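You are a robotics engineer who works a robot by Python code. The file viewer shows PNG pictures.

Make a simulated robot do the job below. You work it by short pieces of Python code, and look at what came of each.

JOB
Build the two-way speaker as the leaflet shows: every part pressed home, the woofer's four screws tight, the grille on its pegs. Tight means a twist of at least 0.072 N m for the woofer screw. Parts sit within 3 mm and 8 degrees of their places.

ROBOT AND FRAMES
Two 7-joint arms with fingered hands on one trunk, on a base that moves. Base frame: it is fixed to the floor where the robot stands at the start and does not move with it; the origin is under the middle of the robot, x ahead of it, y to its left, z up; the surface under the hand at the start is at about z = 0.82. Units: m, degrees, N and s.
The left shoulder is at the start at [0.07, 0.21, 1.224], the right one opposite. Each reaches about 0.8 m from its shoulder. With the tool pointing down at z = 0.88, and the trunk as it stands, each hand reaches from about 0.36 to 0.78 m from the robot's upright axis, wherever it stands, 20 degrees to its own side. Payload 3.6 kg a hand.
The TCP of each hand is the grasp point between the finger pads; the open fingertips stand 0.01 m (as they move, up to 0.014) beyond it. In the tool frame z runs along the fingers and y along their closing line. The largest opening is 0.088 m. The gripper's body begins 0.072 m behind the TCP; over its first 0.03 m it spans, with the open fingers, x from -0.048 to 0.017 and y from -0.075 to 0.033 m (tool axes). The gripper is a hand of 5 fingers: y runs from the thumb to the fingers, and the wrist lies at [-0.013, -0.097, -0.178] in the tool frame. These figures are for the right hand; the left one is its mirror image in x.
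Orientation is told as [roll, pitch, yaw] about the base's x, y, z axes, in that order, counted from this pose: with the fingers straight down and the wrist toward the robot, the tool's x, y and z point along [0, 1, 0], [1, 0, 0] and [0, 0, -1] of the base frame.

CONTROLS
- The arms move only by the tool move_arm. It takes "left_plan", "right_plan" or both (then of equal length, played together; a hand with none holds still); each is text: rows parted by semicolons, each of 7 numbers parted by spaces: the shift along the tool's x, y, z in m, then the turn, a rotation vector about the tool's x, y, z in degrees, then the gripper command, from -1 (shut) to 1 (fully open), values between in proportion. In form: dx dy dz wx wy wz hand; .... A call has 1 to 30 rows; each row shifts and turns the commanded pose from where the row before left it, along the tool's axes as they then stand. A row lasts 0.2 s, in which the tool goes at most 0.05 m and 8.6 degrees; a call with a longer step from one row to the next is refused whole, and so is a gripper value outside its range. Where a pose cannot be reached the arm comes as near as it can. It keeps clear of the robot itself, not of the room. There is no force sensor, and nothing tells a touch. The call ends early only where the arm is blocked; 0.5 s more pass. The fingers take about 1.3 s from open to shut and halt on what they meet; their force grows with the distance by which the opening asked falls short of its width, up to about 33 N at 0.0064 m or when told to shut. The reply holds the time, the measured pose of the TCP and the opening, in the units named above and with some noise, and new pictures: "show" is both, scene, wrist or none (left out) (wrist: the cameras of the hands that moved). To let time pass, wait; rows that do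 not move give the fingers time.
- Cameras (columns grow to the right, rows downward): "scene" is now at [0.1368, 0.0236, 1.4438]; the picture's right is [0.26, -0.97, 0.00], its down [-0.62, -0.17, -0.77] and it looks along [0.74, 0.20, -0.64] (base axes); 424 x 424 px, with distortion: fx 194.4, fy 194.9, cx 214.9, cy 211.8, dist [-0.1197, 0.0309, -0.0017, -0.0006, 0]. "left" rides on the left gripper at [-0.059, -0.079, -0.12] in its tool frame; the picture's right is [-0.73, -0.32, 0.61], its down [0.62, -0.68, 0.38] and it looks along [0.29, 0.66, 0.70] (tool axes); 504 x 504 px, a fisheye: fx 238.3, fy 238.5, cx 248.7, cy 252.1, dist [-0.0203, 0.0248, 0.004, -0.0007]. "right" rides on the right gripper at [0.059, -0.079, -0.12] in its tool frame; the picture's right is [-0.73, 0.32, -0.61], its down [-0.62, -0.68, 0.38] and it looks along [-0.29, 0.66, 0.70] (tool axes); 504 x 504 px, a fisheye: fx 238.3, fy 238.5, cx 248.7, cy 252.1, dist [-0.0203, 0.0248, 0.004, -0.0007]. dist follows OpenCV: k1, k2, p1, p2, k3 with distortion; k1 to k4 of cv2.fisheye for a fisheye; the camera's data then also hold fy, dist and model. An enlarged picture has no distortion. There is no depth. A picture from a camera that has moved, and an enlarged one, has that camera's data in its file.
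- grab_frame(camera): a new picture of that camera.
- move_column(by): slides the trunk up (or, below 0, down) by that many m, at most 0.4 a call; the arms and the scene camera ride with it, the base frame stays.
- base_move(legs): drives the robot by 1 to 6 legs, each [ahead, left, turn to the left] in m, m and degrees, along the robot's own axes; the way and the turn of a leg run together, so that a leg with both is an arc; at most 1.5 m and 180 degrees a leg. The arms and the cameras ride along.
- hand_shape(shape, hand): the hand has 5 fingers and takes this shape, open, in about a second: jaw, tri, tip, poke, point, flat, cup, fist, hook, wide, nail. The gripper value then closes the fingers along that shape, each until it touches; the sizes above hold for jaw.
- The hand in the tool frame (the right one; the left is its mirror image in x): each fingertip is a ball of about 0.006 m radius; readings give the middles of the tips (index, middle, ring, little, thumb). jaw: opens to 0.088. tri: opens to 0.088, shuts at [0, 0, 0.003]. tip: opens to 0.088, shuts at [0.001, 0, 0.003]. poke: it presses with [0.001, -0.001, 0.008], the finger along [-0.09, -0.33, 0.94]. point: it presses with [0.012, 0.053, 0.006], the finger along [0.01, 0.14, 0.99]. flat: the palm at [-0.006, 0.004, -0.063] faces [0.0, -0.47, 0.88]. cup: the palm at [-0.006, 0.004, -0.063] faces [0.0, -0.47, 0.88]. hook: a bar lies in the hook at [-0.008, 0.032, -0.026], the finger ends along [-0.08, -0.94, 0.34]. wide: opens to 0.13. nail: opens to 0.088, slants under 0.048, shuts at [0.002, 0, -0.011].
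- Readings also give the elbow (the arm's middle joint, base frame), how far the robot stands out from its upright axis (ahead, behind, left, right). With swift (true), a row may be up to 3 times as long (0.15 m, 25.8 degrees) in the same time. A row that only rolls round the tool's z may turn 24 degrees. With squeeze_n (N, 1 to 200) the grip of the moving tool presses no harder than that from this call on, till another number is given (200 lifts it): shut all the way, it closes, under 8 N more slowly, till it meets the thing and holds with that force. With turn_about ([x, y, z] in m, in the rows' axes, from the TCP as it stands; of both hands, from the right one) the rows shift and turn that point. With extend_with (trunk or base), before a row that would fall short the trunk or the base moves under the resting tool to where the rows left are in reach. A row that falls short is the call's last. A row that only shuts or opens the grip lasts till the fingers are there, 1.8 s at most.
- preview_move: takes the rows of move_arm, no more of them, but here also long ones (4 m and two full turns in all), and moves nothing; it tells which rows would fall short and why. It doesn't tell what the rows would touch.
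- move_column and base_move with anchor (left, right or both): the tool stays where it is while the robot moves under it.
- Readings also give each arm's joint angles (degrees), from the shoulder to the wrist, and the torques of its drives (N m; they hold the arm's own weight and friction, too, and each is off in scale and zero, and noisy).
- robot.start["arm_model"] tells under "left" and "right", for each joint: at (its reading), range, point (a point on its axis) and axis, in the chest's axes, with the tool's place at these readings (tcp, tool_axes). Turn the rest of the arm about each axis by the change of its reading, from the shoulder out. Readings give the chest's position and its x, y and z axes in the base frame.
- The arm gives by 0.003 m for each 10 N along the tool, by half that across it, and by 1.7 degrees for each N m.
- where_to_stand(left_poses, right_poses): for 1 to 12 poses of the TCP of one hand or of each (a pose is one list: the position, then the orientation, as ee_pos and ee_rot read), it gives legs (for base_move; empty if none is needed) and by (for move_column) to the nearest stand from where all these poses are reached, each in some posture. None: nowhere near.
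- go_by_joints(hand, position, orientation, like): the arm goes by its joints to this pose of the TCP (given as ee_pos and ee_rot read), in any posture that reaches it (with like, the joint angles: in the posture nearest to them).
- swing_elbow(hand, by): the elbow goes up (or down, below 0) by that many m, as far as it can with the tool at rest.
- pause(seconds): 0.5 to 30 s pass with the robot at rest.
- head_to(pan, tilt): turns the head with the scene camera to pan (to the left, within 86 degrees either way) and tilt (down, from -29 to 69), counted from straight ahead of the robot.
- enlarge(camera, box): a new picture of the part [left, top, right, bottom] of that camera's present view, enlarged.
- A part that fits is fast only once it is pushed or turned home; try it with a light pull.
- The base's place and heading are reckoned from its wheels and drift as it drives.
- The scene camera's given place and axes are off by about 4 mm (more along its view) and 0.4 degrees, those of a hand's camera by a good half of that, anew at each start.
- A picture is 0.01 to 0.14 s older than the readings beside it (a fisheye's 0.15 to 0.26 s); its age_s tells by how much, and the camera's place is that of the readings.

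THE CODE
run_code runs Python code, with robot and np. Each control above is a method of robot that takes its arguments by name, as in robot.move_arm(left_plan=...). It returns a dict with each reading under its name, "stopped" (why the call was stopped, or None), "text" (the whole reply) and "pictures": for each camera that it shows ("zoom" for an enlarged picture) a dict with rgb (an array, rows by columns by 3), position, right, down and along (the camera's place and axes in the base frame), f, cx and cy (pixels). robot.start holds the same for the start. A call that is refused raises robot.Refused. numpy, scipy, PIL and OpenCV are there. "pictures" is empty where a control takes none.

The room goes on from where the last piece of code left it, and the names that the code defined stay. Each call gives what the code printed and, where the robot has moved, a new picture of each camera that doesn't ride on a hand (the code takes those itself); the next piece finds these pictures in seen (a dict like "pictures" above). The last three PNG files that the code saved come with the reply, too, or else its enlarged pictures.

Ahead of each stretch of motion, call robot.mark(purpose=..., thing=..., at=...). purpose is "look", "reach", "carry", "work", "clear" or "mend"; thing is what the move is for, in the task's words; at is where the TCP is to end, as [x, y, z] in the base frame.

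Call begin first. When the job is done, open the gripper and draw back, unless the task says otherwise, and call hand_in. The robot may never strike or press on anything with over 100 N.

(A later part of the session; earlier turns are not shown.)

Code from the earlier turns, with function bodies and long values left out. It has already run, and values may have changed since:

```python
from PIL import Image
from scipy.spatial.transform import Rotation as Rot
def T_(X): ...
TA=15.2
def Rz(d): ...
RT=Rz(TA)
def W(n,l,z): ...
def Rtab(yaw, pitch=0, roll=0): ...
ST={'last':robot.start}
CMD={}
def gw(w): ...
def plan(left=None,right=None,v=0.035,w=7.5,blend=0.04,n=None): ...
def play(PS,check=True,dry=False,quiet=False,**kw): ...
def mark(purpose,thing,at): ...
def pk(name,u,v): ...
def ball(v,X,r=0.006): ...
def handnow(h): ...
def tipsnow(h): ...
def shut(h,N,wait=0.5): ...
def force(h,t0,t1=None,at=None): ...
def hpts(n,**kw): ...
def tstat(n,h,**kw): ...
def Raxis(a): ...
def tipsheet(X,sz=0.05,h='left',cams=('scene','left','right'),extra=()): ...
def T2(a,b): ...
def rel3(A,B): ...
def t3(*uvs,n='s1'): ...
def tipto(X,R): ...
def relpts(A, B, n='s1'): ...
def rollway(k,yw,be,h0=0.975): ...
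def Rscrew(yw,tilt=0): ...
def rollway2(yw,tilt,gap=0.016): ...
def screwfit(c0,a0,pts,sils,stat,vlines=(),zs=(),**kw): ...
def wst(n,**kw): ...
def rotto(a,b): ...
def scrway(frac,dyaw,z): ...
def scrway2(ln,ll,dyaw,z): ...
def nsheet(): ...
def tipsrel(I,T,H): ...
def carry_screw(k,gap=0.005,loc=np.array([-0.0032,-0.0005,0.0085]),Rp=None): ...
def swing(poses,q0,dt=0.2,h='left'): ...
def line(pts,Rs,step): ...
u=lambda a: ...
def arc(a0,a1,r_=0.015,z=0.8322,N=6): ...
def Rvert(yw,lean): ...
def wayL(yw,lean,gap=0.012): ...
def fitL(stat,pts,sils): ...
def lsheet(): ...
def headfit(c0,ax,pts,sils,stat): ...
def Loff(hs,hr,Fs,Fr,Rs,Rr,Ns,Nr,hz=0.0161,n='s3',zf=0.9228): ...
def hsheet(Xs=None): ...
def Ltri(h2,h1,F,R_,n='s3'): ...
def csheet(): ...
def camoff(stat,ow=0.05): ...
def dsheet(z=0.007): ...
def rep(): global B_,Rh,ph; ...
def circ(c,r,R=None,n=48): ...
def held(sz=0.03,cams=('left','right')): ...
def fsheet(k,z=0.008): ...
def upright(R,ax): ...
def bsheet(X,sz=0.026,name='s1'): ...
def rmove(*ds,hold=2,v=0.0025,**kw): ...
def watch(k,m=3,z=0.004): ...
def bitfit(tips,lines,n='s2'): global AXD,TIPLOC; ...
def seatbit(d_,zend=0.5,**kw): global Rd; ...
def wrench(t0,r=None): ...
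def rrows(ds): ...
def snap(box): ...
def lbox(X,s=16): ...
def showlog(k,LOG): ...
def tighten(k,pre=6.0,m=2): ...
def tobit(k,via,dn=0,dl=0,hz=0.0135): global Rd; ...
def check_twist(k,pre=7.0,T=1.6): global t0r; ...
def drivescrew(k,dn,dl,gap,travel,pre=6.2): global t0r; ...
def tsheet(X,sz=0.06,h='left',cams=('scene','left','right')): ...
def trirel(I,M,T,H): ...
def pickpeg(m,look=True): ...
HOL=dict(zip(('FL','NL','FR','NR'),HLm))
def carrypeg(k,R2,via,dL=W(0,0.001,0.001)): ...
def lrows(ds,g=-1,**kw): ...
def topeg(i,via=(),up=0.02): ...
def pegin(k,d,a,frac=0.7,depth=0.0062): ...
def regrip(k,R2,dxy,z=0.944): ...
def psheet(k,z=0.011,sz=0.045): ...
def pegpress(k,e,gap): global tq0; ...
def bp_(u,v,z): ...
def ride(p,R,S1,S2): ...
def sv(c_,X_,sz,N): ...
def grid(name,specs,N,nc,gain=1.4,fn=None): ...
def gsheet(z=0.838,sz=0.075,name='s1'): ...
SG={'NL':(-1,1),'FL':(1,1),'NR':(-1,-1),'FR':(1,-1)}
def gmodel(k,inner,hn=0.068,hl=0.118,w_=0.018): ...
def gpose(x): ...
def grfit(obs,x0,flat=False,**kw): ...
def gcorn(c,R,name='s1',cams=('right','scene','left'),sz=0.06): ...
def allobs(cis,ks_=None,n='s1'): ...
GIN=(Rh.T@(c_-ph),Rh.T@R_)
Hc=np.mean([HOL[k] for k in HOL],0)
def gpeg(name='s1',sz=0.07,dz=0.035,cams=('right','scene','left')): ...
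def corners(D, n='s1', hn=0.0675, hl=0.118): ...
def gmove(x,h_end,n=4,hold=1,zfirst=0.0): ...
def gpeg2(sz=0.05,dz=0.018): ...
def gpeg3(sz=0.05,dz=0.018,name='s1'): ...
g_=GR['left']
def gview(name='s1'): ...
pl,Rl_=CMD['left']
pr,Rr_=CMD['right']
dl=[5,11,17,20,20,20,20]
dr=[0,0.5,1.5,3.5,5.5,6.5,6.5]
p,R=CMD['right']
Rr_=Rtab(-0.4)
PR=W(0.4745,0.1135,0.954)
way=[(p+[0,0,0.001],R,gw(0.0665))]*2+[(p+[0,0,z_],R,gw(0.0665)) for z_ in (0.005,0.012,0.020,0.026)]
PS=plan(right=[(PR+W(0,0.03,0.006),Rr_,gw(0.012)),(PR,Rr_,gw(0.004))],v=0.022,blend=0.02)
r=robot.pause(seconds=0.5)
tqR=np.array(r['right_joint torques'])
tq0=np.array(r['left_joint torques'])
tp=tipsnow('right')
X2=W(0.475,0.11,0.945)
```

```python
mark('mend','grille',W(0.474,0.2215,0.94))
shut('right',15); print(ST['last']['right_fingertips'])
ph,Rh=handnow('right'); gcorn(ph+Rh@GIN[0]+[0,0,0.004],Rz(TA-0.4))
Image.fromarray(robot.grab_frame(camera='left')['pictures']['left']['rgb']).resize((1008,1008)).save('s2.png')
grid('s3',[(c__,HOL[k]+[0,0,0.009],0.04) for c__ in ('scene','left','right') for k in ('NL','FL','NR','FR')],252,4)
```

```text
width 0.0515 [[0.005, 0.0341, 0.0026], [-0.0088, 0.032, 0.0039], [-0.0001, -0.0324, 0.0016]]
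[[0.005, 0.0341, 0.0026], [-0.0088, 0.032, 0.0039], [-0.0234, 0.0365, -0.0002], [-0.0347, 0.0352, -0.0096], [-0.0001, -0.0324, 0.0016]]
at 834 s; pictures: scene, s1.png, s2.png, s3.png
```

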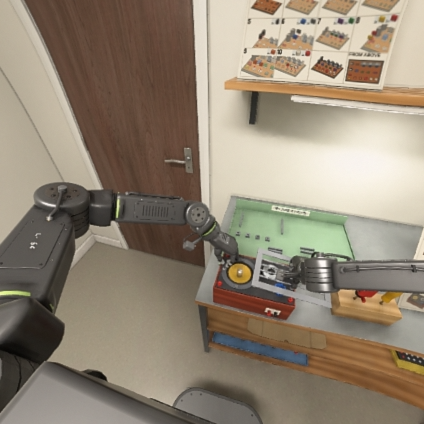

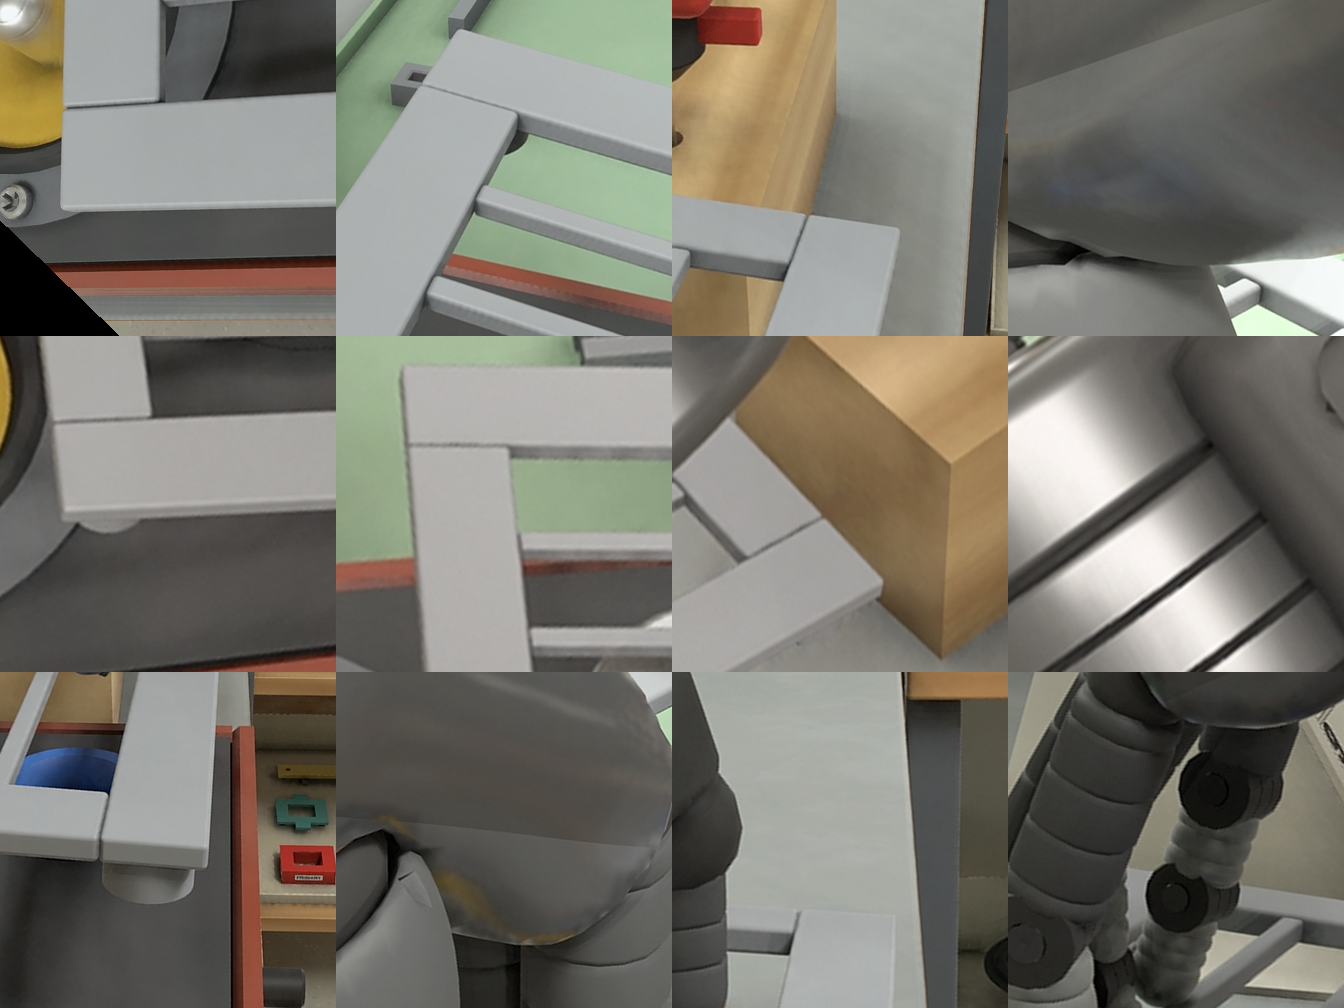

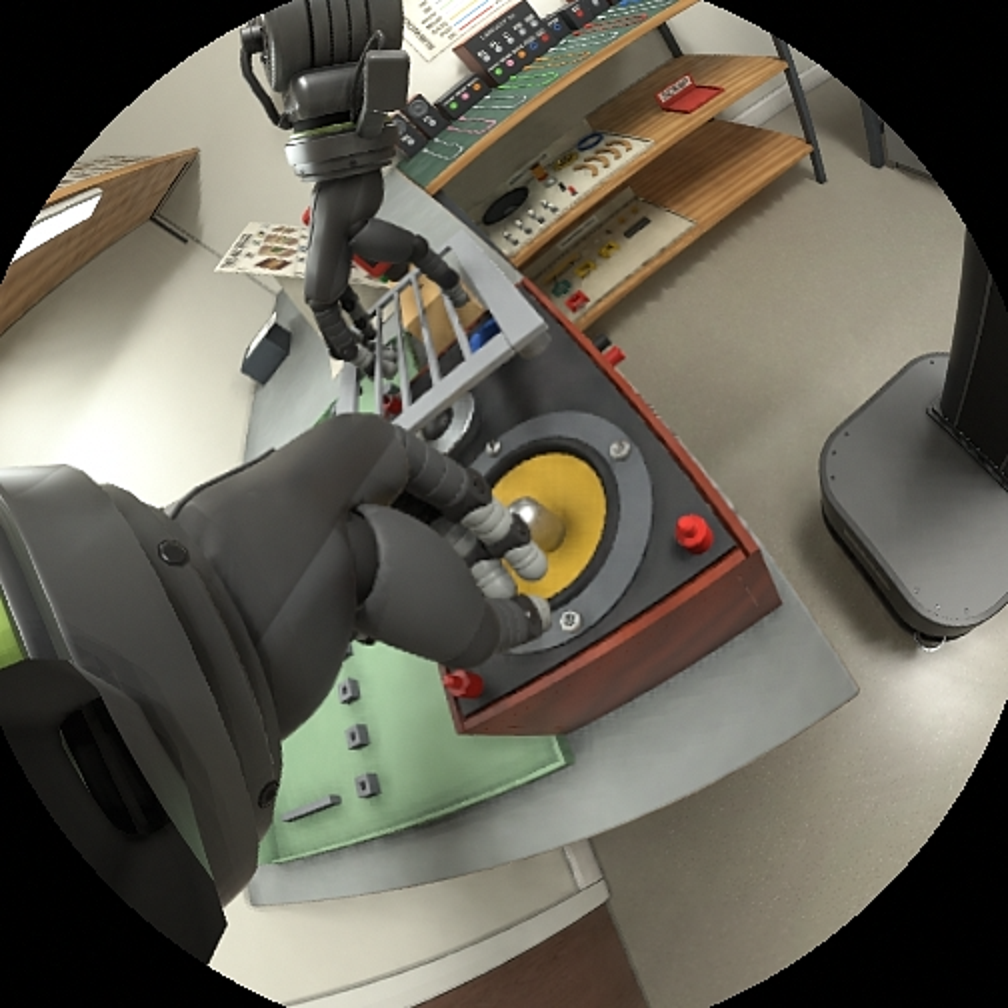

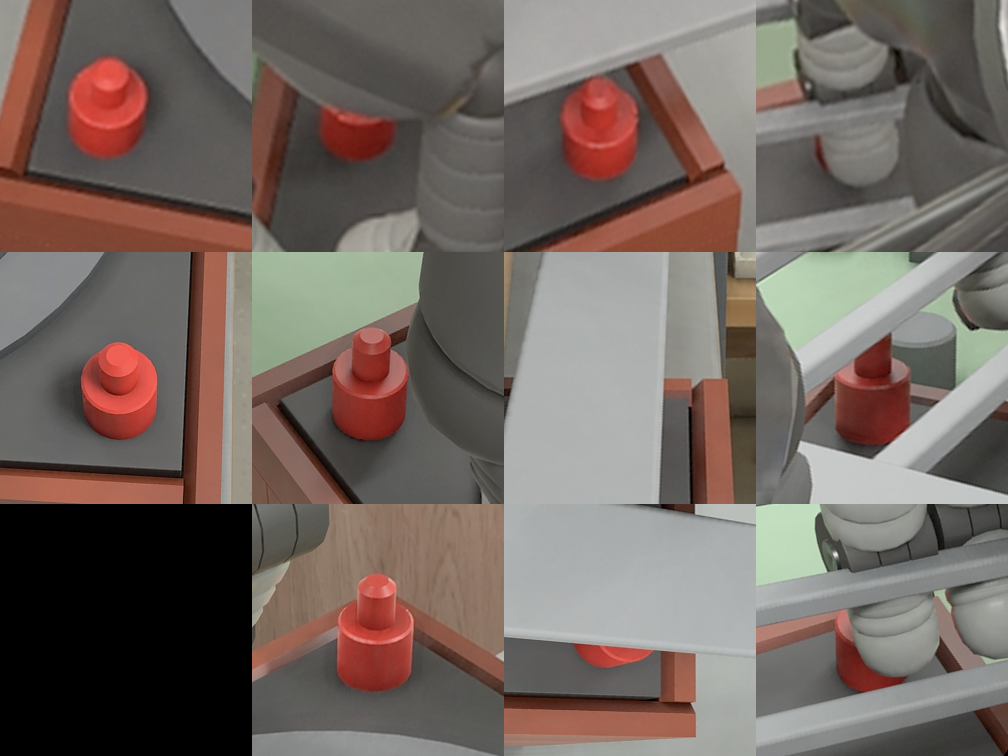

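```python
O={'NL':[(61,208),(62,513),(209,851)],'FL':[(458,29),(403,367),None],'NR':[(899,228),(882,583),(894,914)]}
I_={'NL':[(160,102),(151,416),(108,792)],'FL':[(518,112),(508,446),None],'NR':[(789,264),(748,556),(793,933)]}
x0=np.array([0.475,0.11,0.963,5,0,0.])
xa=grfit(allobs([0,1,2]),x0); x1=grfit(allobs([0]),x0); grfit(allobs([1]),x0); grfit(allobs([0,1]),x0)
ph,Rh=handnow('right'); print(T_(ph),np.degrees(Rot.from_matrix(Rh@Rtab(0).T).as_rotvec())@RT)
c_,R_=gpose(xa); GIN=(Rh.T@(c_-ph),Rh.T@R_); print(GIN[0]*1000)
```

```text
pose [ 0.4776  0.1145  0.9614  6.2418 -3.2748 -1.3038] max res 0.7
pose [ 0.4773  0.1148  0.9615  5.9234 -3.8295 -1.3737] max res 0.17
pose [ 0.4775  0.1145  0.9615  6.1274 -3.1418 -1.4836] max res 0.55
pose [ 0.4773  0.1145  0.9615  6.2706 -3.2989 -1.3242] max res 0.61
[0.4742 0.1146 0.9529] [-0.2086 -0.118  -0.1189]
[-0.067   3.4013 -8.4697]
at 834 s; pictures: none, as the robot has not moved
```

```python
Rw=Rz(TA-0.4)@GIN[1].T
pcmd,Rcmd=CMD['right']; dP=pcmd-ph; dR=Rcmd@Rh.T
def gat(z,dn=0,dl=0): return (np.r_[Hc[:2],z]+W(dn,dl,0)-Rw@GIN[0]+dP,dR@Rw,None)
pl,Rl_=CMD['left']
PS=plan(right=[gat(0.972,0,-0.085),gat(0.970,0,-0.01),gat(0.958)],left=[(pl+W(0,0.0,0.025),Rl_,gw(0.015)),(pl+W(0,0.01,0.04),Rl_,gw(0.022))],v=0.018,w=4,blend=0.01)
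for h in PS: PS[h]+=[PS[h][-1]]
for a_,b_ in zip(PS['right'],PS['left']): print(T_(a_[0]),T_(b_[0]),np.degrees(Rot.from_matrix(a_[1]@GIN[1]@Rz(TA).T).as_rotvec())@RT)
play(PS,dry=True)
```

```text
[0.474  0.1165 0.9558] [0.4755 0.3255 0.9624] [ 5.3982 -2.6203 -1.4437]
[0.4725 0.1257 0.9612] [0.4755 0.3255 0.9682] [ 2.2687 -0.9689 -0.9839]
[0.4714 0.1406 0.9646] [0.4755 0.3255 0.974 ] [ 0.2178  0.1131 -0.6824]
[0.4714 0.1566 0.9642] [0.4755 0.3258 0.9798] [ 0.2086  0.118  -0.6811]
[0.4714 0.1727 0.9637] [0.4755 0.3269 0.9855] [ 0.2086  0.118  -0.6811]
[0.4714 0.1887 0.9633] [0.4755 0.3292 0.9908] [ 0.2086  0.118  -0.6811]
[0.4714 0.2046 0.9615] [0.4755 0.3323 0.9957] [ 0.2086  0.118  -0.6811]
[0.4714 0.2137 0.9539] [0.4755 0.3347 0.9993] [ 0.2086  0.118  -0.6811]
[0.4714 0.2162 0.9508] [0.4755 0.3355 1.0005] [ 0.2086  0.118  -0.6811]
[0.4714 0.2162 0.9508] [0.4755 0.3355 1.0005] [ 0.2086  0.118  -0.6811]
10 rows every row is in reach
left fingertips at the last pose, as now bent (base frame): [[0.365, 0.438, 0.997], [0.379, 0.441, 0.997], [0.388, 0.459, 1.048], [0.397, 0.463, 1.053], [0.367, 0.455, 0.998]]
right fingertips at the last pose, as now bent (base frame): [[0.429, 0.346, 0.946], [0.431, 0.332, 0.947], [0.439, 0.32, 0.952], [0.442, 0.309, 0.963], [0.367, 0.324, 0.951]]
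at 834 s; pictures: scene
```

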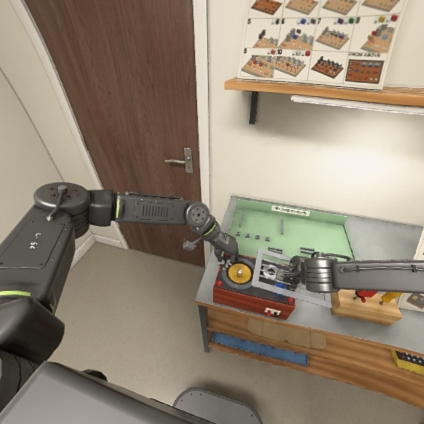

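```python
r=play(PS,squeeze_n=15); r=robot.pause(seconds=0.5); ST['last']=r; print(r['right_fingertips'],r['left_fingertips']); tqR=np.array(r['right_joint torques'])
def gpeg4():
    grid('s1',[(c__,HOL[k]+[0,0,0.02],0.06) for c__,k in (('scene','NL'),('left','NL'),('right','NL'),('scene','NR'),('left','NR'),('right','NR'))],448,3,gain=1.3)
    grid('s2',[(c__,HOL[k]+[0,0,0.02],0.06) for c__,k in (('scene','FL'),('left','FL'),('right','FL'))],448,3,gain=1.3)
gpeg4()
```

```text
left T [0.4746 0.3347 0.9995] err mm [-0.9 -0.8 -1. ] deg [ 0.  -0.2  0.4] w 0.0228 q [  92   43 -108   97  118  -45  -49] elb [0.29 0.64 1.26]
right T [0.4718 0.2168 0.9519] err mm [0.4 0.5 1.1] deg [ 0.1 -0.3  0.1] w 0.0528 q [  96   17 -120  107   50  -71  102] elb [ 0.35 -0.03  1.28]
[[0.005, 0.0341, 0.0026], [-0.0098, 0.0325, 0.0029], [-0.0217, 0.0359, -0.0002], [-0.0347, 0.0352, -0.0096], [0.001, -0.0317, 0.0032]] [[-0.0064, 0.0167, 0.0033], [0.0073, 0.0171, 0.0026], [0.0209, -0.0059, -0.0476], [0.0317, -0.0073, -0.0519], [0.0004, -0.017, 0.0017]]
at 838 s; pictures: scene, s1.png, s2.png
```

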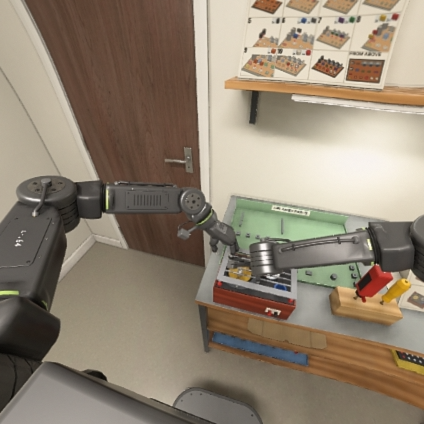

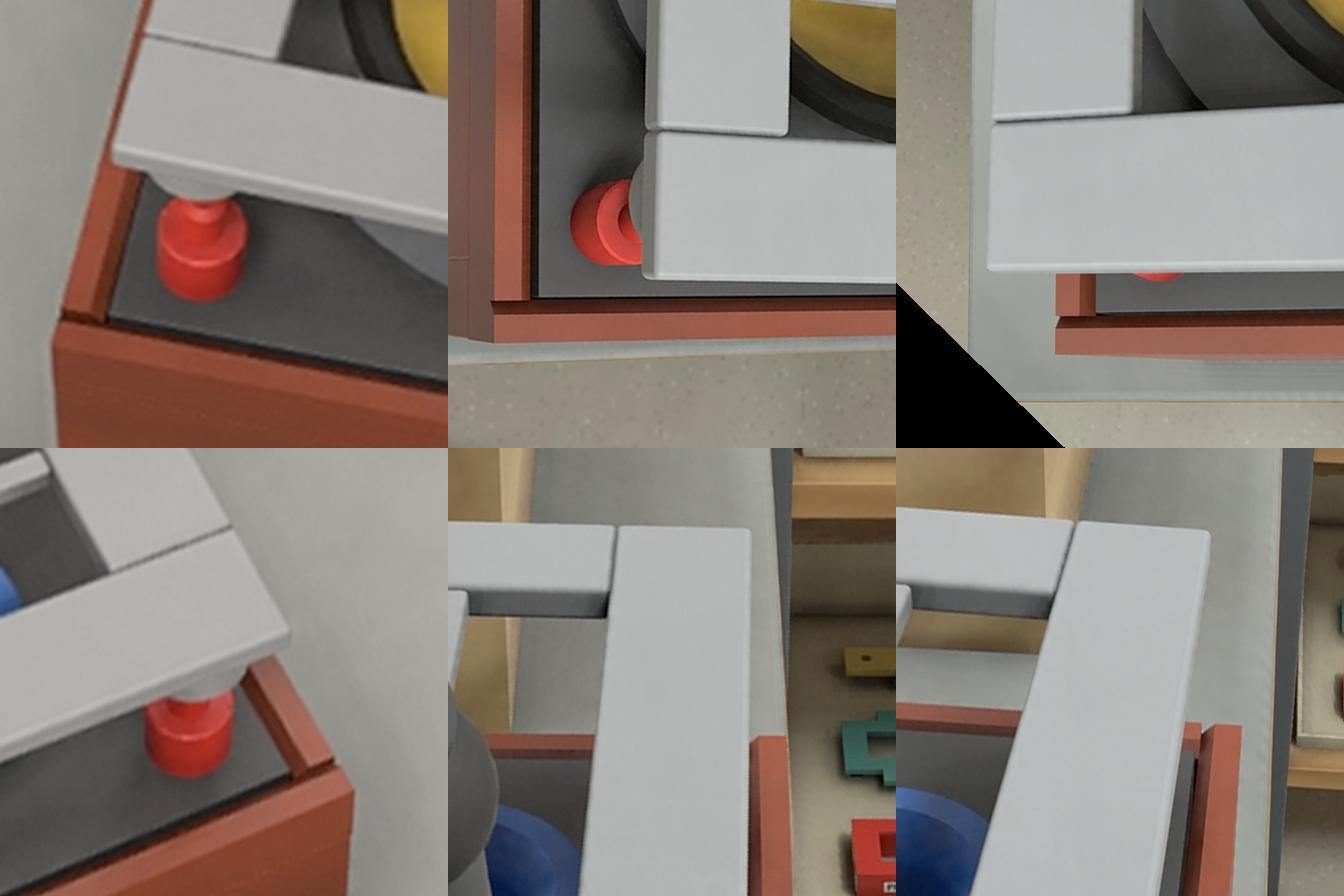

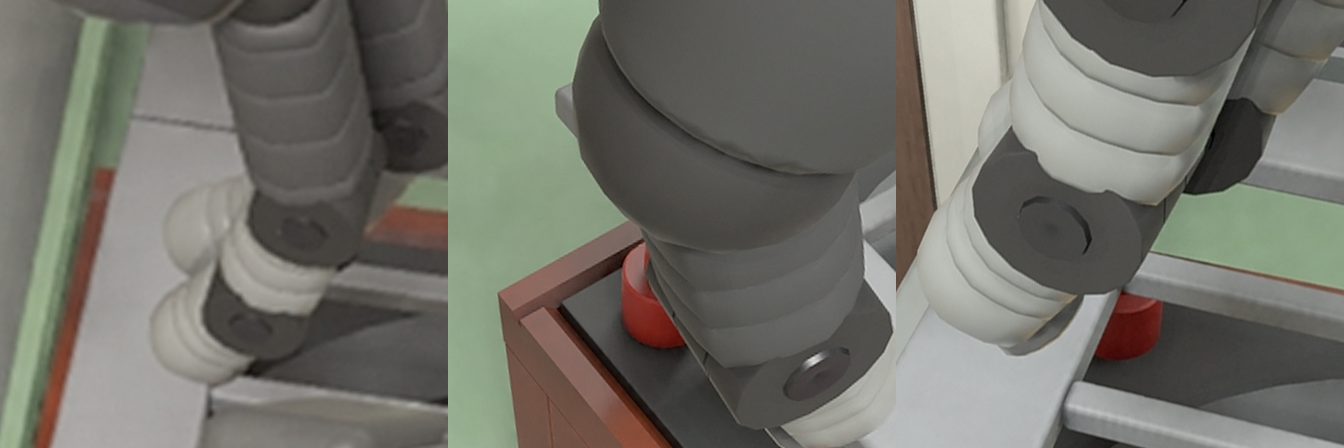

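```python
BNL=[(108,320),(538,296),(1095,311)]; BNR=[(294,772),(1196,752)]
a1=relpts([(113,149),(654,278),(989,268)],BNL); a2=relpts([(277,60),(788,136),(1134,114)],BNL)-W(0.018,-0.018,0); print(a2@RT*1000)
b1=relpts([(290,630),(1210,532)],BNR); b2=relpts([(108,573),(1055,597)],BNR)-W(0.018,0.018,0); print(b2@RT*1000)
ph,Rh=handnow('right'); print('model',T_(ph+Rh@GIN[0]),np.degrees(Rot.from_matrix(Rh@GIN[1]@Rz(TA).T).as_rotvec())@RT)
obs=[(pk('s1',*u_),gmodel('NL',0)) for u_ in [(113,149),(654,278),(989,268)]]+[(pk('s1',*u_),gmodel('NL',1)) for u_ in [(277,60),(788,136),(1134,114)]]+[(pk('s1',*u_),gmodel('NR',0)) for u_ in [(290,630),(750,529),(1210,532)]]+[(pk('s1',*u_),gmodel('NR',1)) for u_ in [(108,573),(610,592),(1055,597)]]
xg=grfit(obs,np.array([0.475,0.218,0.958,0,0,0.]))
c_,R_=gpose(xg)
grid('s3',[(c__,c_+R_@np.array(v_),0.05) for v_ in ([0.04,-0.10,0],[0.02,-0.1,0],[0.045,0.06,0],[0.02,0.1,0]) for c__ in ('right','left','scene')],336,3)
```

```text
rel (n,l,z) mm [ 3.16 -0.36 40.38] res 0.2 ref [0.4072 0.3382 0.917 ]
rel (n,l,z) mm [ 20.64 -18.5   40.68] res 0.4 ref [0.4072 0.3382 0.917 ]
[ 2.6414 -0.5043 40.6783]
rel (n,l,z) mm [-0.75  1.84 38.55] res 0.0 ref [0.4058 0.1006 0.9179]
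rel (n,l,z) mm [17.48 19.24 38.66] res 0.2 ref [0.4058 0.1006 0.9179]
[-0.5246  1.2399 38.6583]
model [0.4753 0.2177 0.9573] [ 0.2244 -0.0043 -0.4932]
pose [ 0.4758  0.2185  0.9572  0.3727 -0.4931 -1.2242] max res 0.77
at 838 s; pictures: s3.png
```

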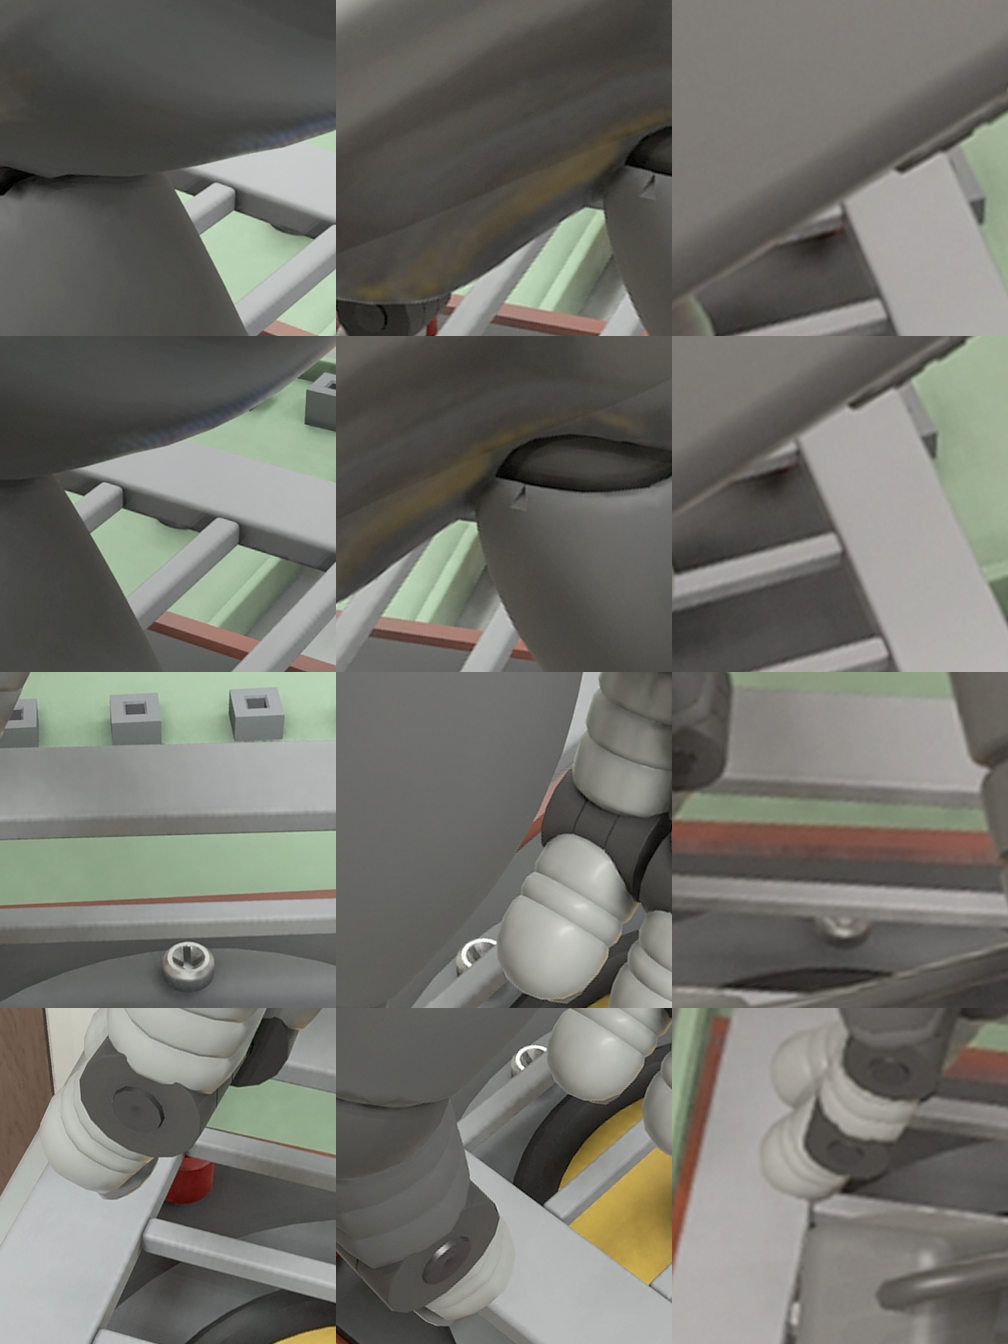

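```python
x=np.r_[0.0008,-0.00045,0.009,np.radians([0.46,-0.25,-0.85])]
r=gmove(x,0.0025,n=3); tqR=np.array(r['right_joint torques']); gpeg4()
```

```text
right T [0.4691 0.217  0.9436] err mm [-1.5  0.4 -0.8] deg [-0.1 -0.2  0.2] w 0.0523 q [  95   16 -122  106   50  -70  102] elb [ 0.35 -0.03  1.28]
at 839 s; pictures: scene, s1.png, s2.png
```

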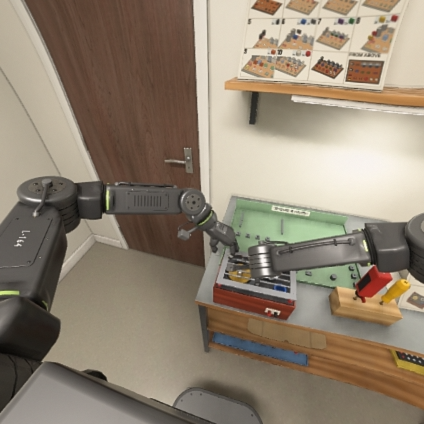

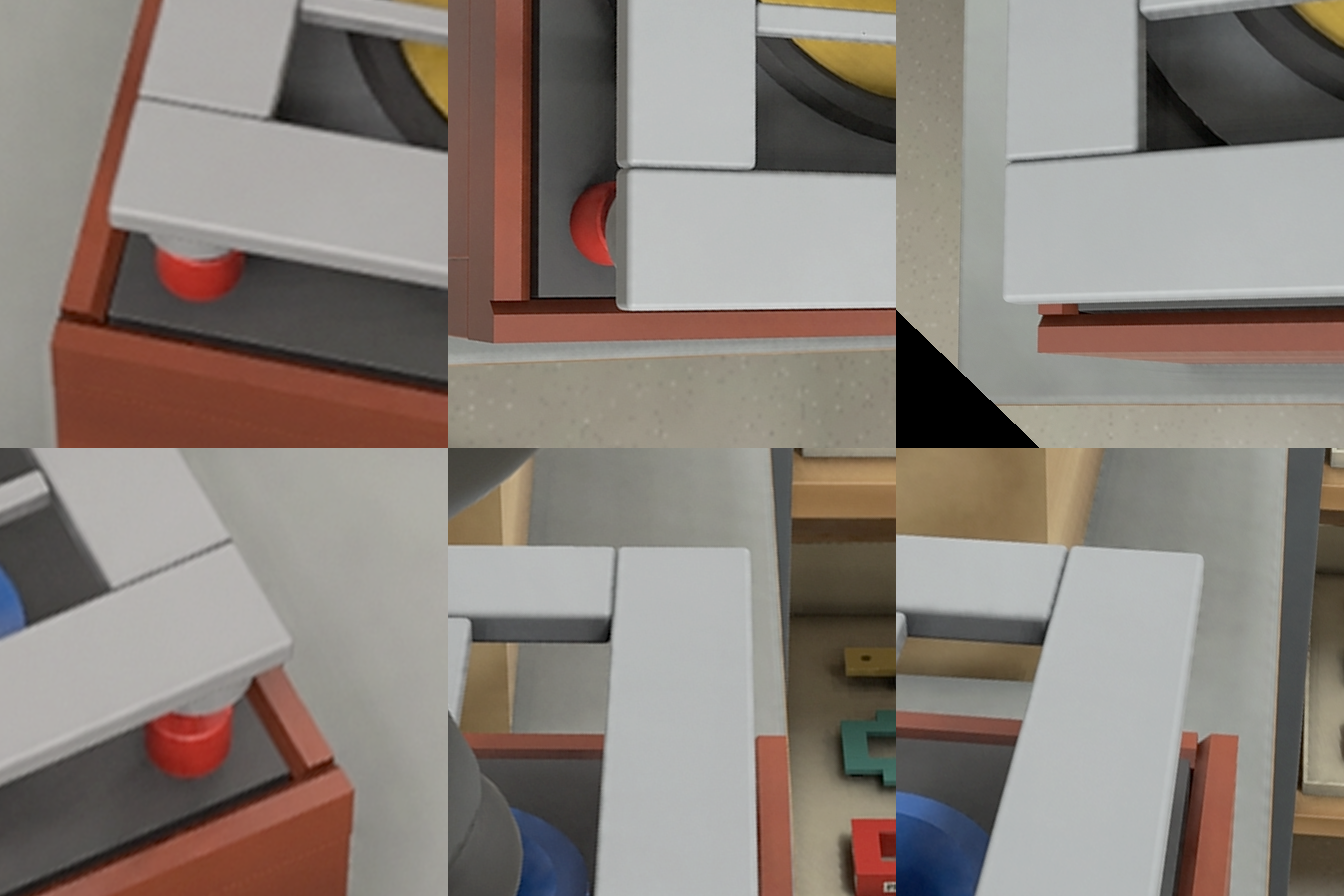

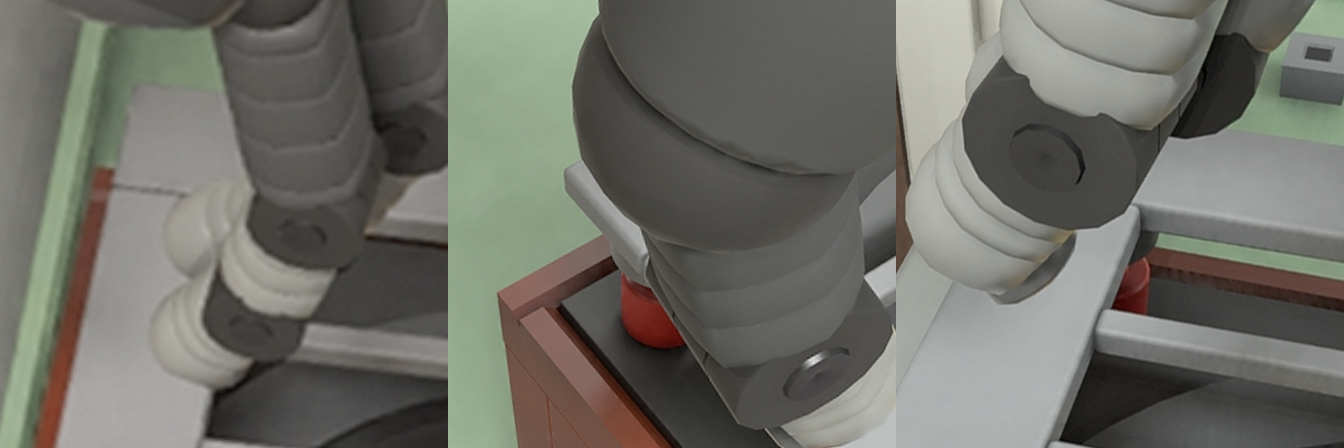

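```python
BNL=[(108,320),(538,296),(1078,312)]; BNR=[(294,772),(1193,761)]
a1=relpts([(110,210),(626,308),(1004,300)],BNL); a2=relpts([(273,117),(755,169),(1138,151)],BNL)-W(0.018,-0.018,0); print(a2@RT*1000)
b1=relpts([(292,644),(1203,556)],BNR); b2=relpts([(110,588),(1048,622)],BNR)-W(0.018,0.018,0); print(b2@RT*1000)
print(force('right',tqR),ST['last']['right_fingertips'])
c1=relpts([(131,87),(565,169)],[(108,193),(563,303)],n='s2')
```

```text
rel (n,l,z) mm [-0.5  -0.78 30.64] res 0.4 ref [0.407  0.339  0.9188]
rel (n,l,z) mm [ 17.2  -18.65  31.44] res 0.5 ref [0.407  0.339  0.9188]
[-0.7964 -0.6549 31.4385]
rel (n,l,z) mm [-0.6   1.43 35.28] res 0.2 ref [0.4063 0.1003 0.9168]
rel (n,l,z) mm [17.85 18.9  34.78] res 0.0 ref [0.4063 0.1003 0.9168]
[-0.1452  0.8966 34.7799]
(array([0., 0., 0.]), array([0., 0., 0., 0., 0., 0., 0.])) [[0.005, 0.0341, 0.0026], [-0.0092, 0.0324, 0.0025], [-0.0217, 0.0359, -0.0002], [-0.0352, 0.036, -0.0096], [-0.0003, -0.0319, 0.0029]]
rel (n,l,z) mm [ 1.81 -3.32 22.89] res 0.8 ref [0.5392 0.3409 0.9274]
at 839 s; pictures: none, as the robot has not moved
```

```python
obs=[(pk('s1',*u_),gmodel('NL',0)) for u_ in [(110,210),(626,308),(1004,300)]]+[(pk('s1',*u_),gmodel('NL',1)) for u_ in [(273,117),(755,169),(1138,151)]]+[(pk('s1',*u_),gmodel('NR',0)) for u_ in [(292,644),(749,549),(1203,556)]]+[(pk('s1',*u_),gmodel('NR',1)) for u_ in [(110,588),(611,619),(1048,622)]]
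obs+=[(pk('s2',131,87),gmodel('FL',0)),(pk('s2',565,169),gmodel('FL',0)),(pk('s2',1141,205),gmodel('FL',1))]
xg=grfit(obs,np.array([0.475,0.218,0.952,0,0,0.])); c_,R_=gpose(xg)
for k in SG: 
    s_=c_+R_@np.array([SG[k][0]*0.058,SG[k][1]*0.108,-0.013]); print(k,((s_-HOL[k])@RT*1000).round(1))
ph,Rh=handnow('right'); print('model',T_(ph+Rh@GIN[0]),np.degrees(Rot.from_matrix(Rh@GIN[1]@Rz(TA).T).as_rotvec())@RT)
gsheet(z=0.95,sz=0.06,name='s3')
```

```text
pose [ 0.4739  0.22    0.9509 -0.6141  0.2645 -0.1198] max res 1.02
NL [-1.4  1.1 18.5]
FL [-1.6  1.6 18. ]
NR [-0.6  1.6 20.6]
FR [-0.9  2.1 20.1]
model [0.4741 0.2205 0.9511] [-0.369   0.2702  0.3751]
at 839 s; pictures: s3.png
```

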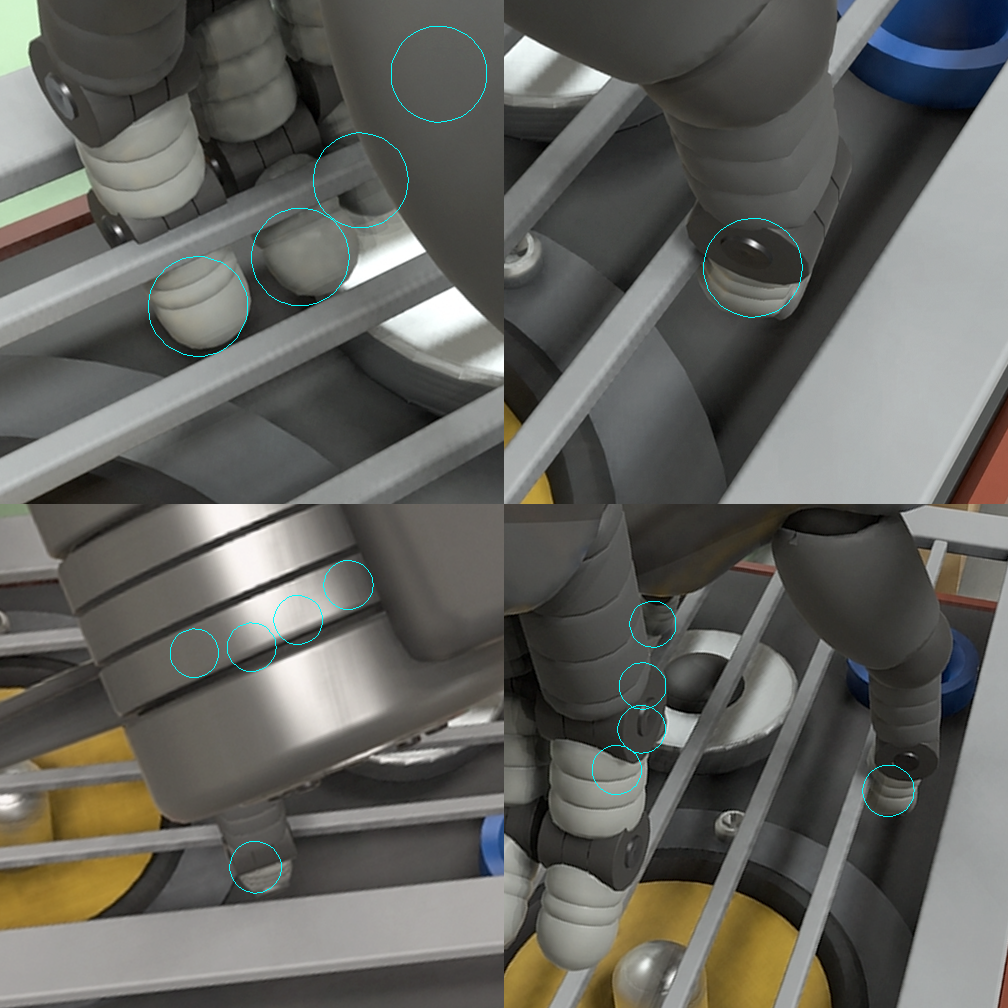

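```python
p,R=CMD['right']; c0=p+R@GIN[0]; Q=Rot.from_rotvec(np.radians(W(0.5,-0.15,0))).as_matrix()
out=[(c0+W(0.0008,-0.0003,dz/1000)+Q@(p-c0),Q@R,-1) for dz in (-0.5,-2,-4,-6,-8,-10,-10)]
r=play({'right':out}); r=robot.pause(seconds=0.5); ST['last']=r; print(force('right',tqR),r['right_fingertips']); gpeg4()
```

```text
right T [0.4714 0.2156 0.9349] err mm [-0.  -0.7  0.6] deg [-0.  -0.3  0.3] w 0.051 q [  94   16 -122  105   48  -69  103] elb [ 0.35 -0.03  1.27]
(array([ 0.1, -0.3, -0.9]), array([-0.09, -0.42,  0.05, -0.12,  0.03, -0.06,  0.07])) [[0.005, 0.0341, 0.0026], [-0.0092, 0.0324, 0.0025], [-0.0226, 0.0359, -0.0007], [-0.035, 0.0356, -0.0098], [0.001, -0.0315, 0.0027]]
at 842 s; pictures: scene, s1.png, s2.png
```

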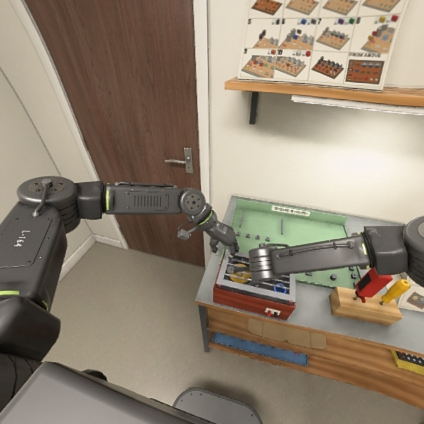

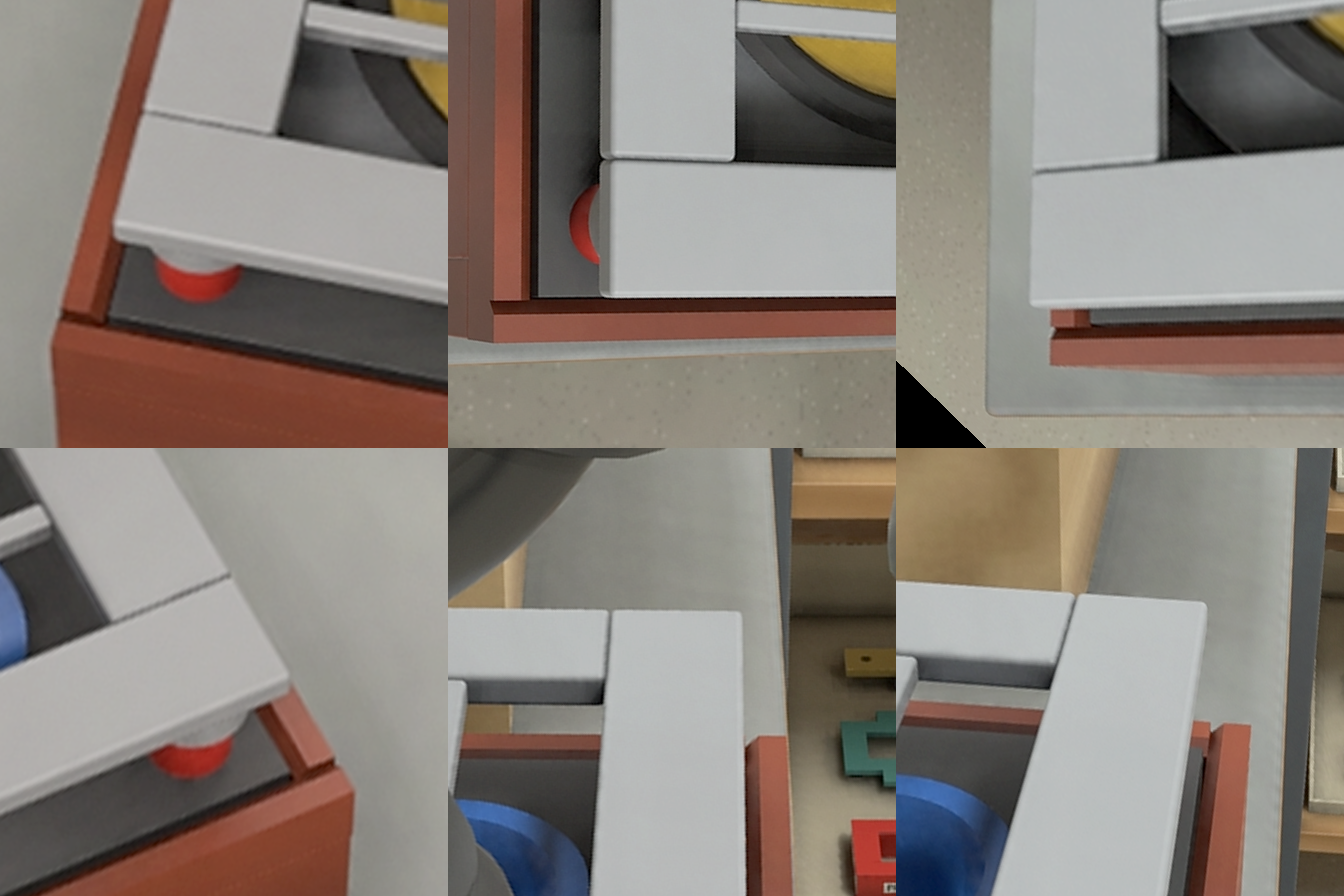

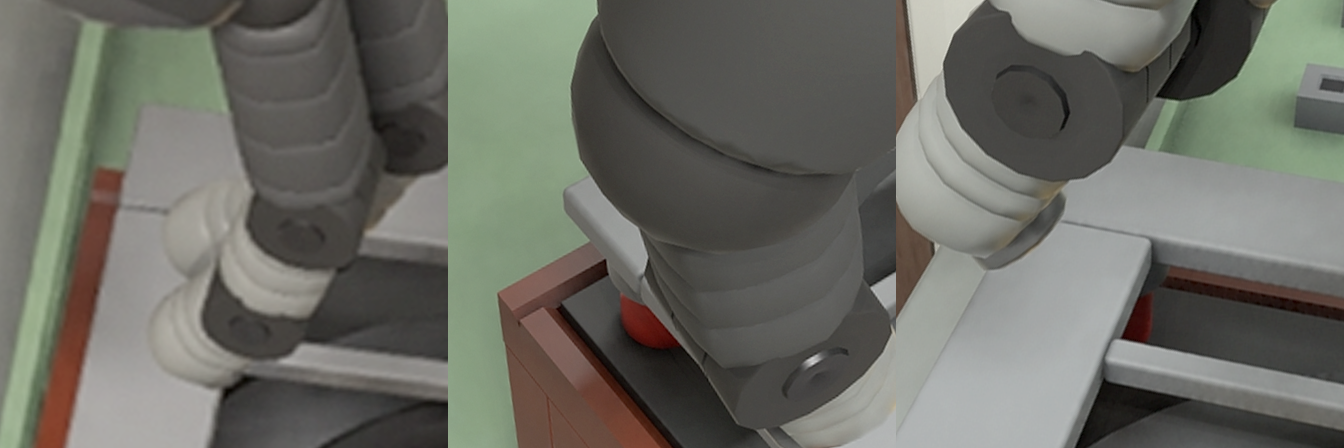

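```python
a1=relpts([(115,223),(609,296),(1031,303)],[(108,320),(538,296),(1089,325)]); b1=relpts([(289,680),(1206,603)],[(294,772),(1205,748)])
tp=tipsnow('left'); print((tp@RT).round(4)); print((tipsnow('right')@RT).round(4))
ph,Rh=handnow('right'); print('right cam',T_(ph+Rh@np.array([0.059,-0.079,-0.12])),'palm',T_(ph+Rh@np.array([0.02,0.0,-0.085])),T_(ph+Rh@np.array([0.02,0.045,-0.05])))
Image.fromarray(robot.enlarge(camera='scene',box=[180,190,320,330])['pictures']['zoom']['rgb']).resize((848,848)).save('s3.png')
```

```text
rel (n,l,z) mm [ 1.1  -1.03 24.52] res 0.6 ref [0.4064 0.3387 0.9187]
rel (n,l,z) mm [ 0.35  1.16 24.77] res 0.3 ref [0.4046 0.1013 0.9204]
[[0.4707 0.3177 0.996 ]
 [0.4844 0.3179 0.9967]
 [0.497  0.3413 1.047 ]
 [0.5077 0.3432 1.0513]
 [0.4761 0.3517 0.9977]]
[[0.5035 0.2232 0.9308]
 [0.5023 0.209  0.9325]
 [0.5064 0.1962 0.9369]
 [0.507  0.1848 0.9473]
 [0.4382 0.2175 0.9348]]
right cam [0.3956 0.2875 1.053 ] palm [0.4738 0.2469 1.018 ] [0.5168 0.2442 0.9807]
at 842 s; pictures: s3.png
```

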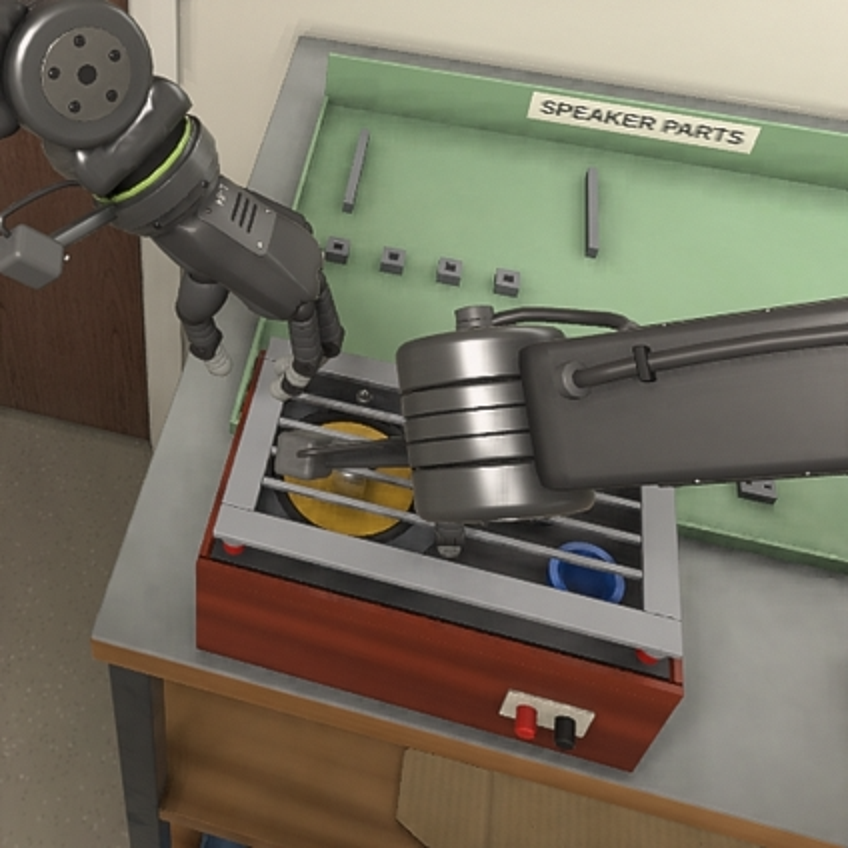

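```python
pl,Rl_=CMD['left']; pr,Rr_=CMD['right']; PLh=W(0.4748,0.3148,0.9545)
mark('work','grille',PLh-[0,0,0.004])
PS=plan(left=[(PLh+[0,0,0.012],Rl_,None),(PLh,Rl_,None)],right=[(pr-[0,0,0.001],Rr_,None)],v=0.02,blend=0.01)
for h in PS: PS[h]+=[PS[h][-1]]
r=play(PS); r=robot.pause(seconds=0.5); ST['last']=r; tq0=np.array(r['left_joint torques'])
X_=W(0.475,0.312,0.945); tp=tipsnow('left')[[0,1,4]]
grid('s1',[('left',X_,0.07),('right',X_,0.07),('scene',X_,0.07)],448,3,gain=1.3,fn=lambda v_:[ball(v_,X__) for X__ in tp])
```

```text
left T [0.4738 0.3129 0.9554] err mm [-1.  -1.9  0.9] deg [ 0.  -0.2  0.4] w 0.0228 q [  88   38 -110   94  116  -40  -50] elb [0.3  0.62 1.24]
right T [0.4725 0.2154 0.9343] err mm [ 1.1 -0.9  1. ] deg [-0.  -0.5  0.2] w 0.0507 q [  94   16 -122  105   48  -69  103] elb [ 0.35 -0.03  1.27]
at 844 s; pictures: scene, s1.png
```

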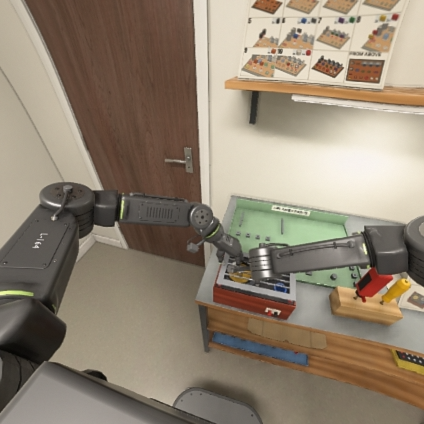

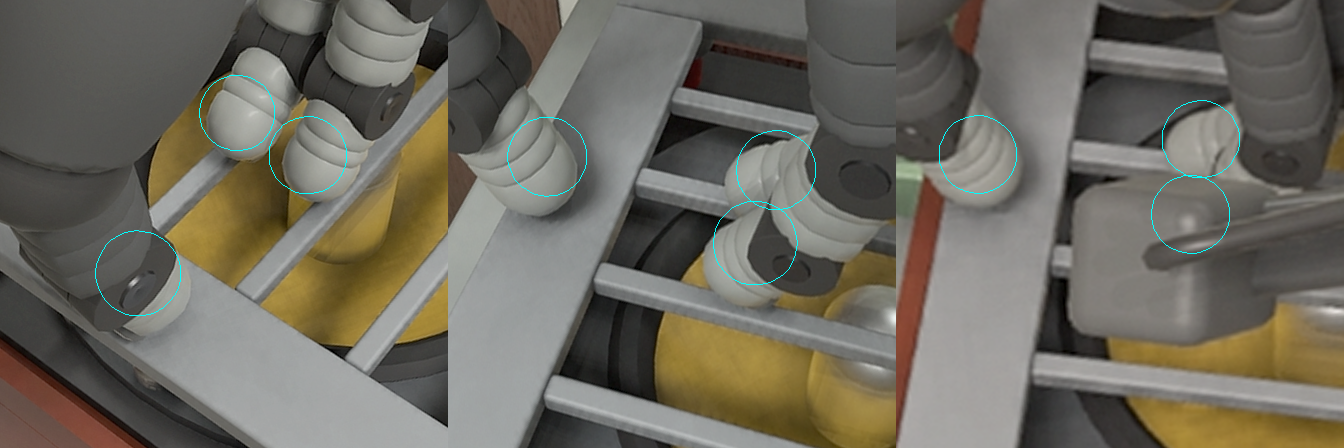

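```python
Bn=[(245,290),(604,270)]
relpts([(322,163),(745,265)],Bn); relpts([(243,122),(765,181)],Bn); relpts([(150,286),(535,172)],Bn);
```

```text
rel (n,l,z) mm [  1.32 -21.25   8.63] res 0.1 ref [0.4647 0.3195 0.9435]
rel (n,l,z) mm [ 16.2  -20.4    9.26] res 0.2 ref [0.4647 0.3195 0.9435]
rel (n,l,z) mm [ 7.16 13.01 10.14] res 0.2 ref [0.4647 0.3195 0.9435]
at 844 s; pictures: none, as the robot has not moved
```

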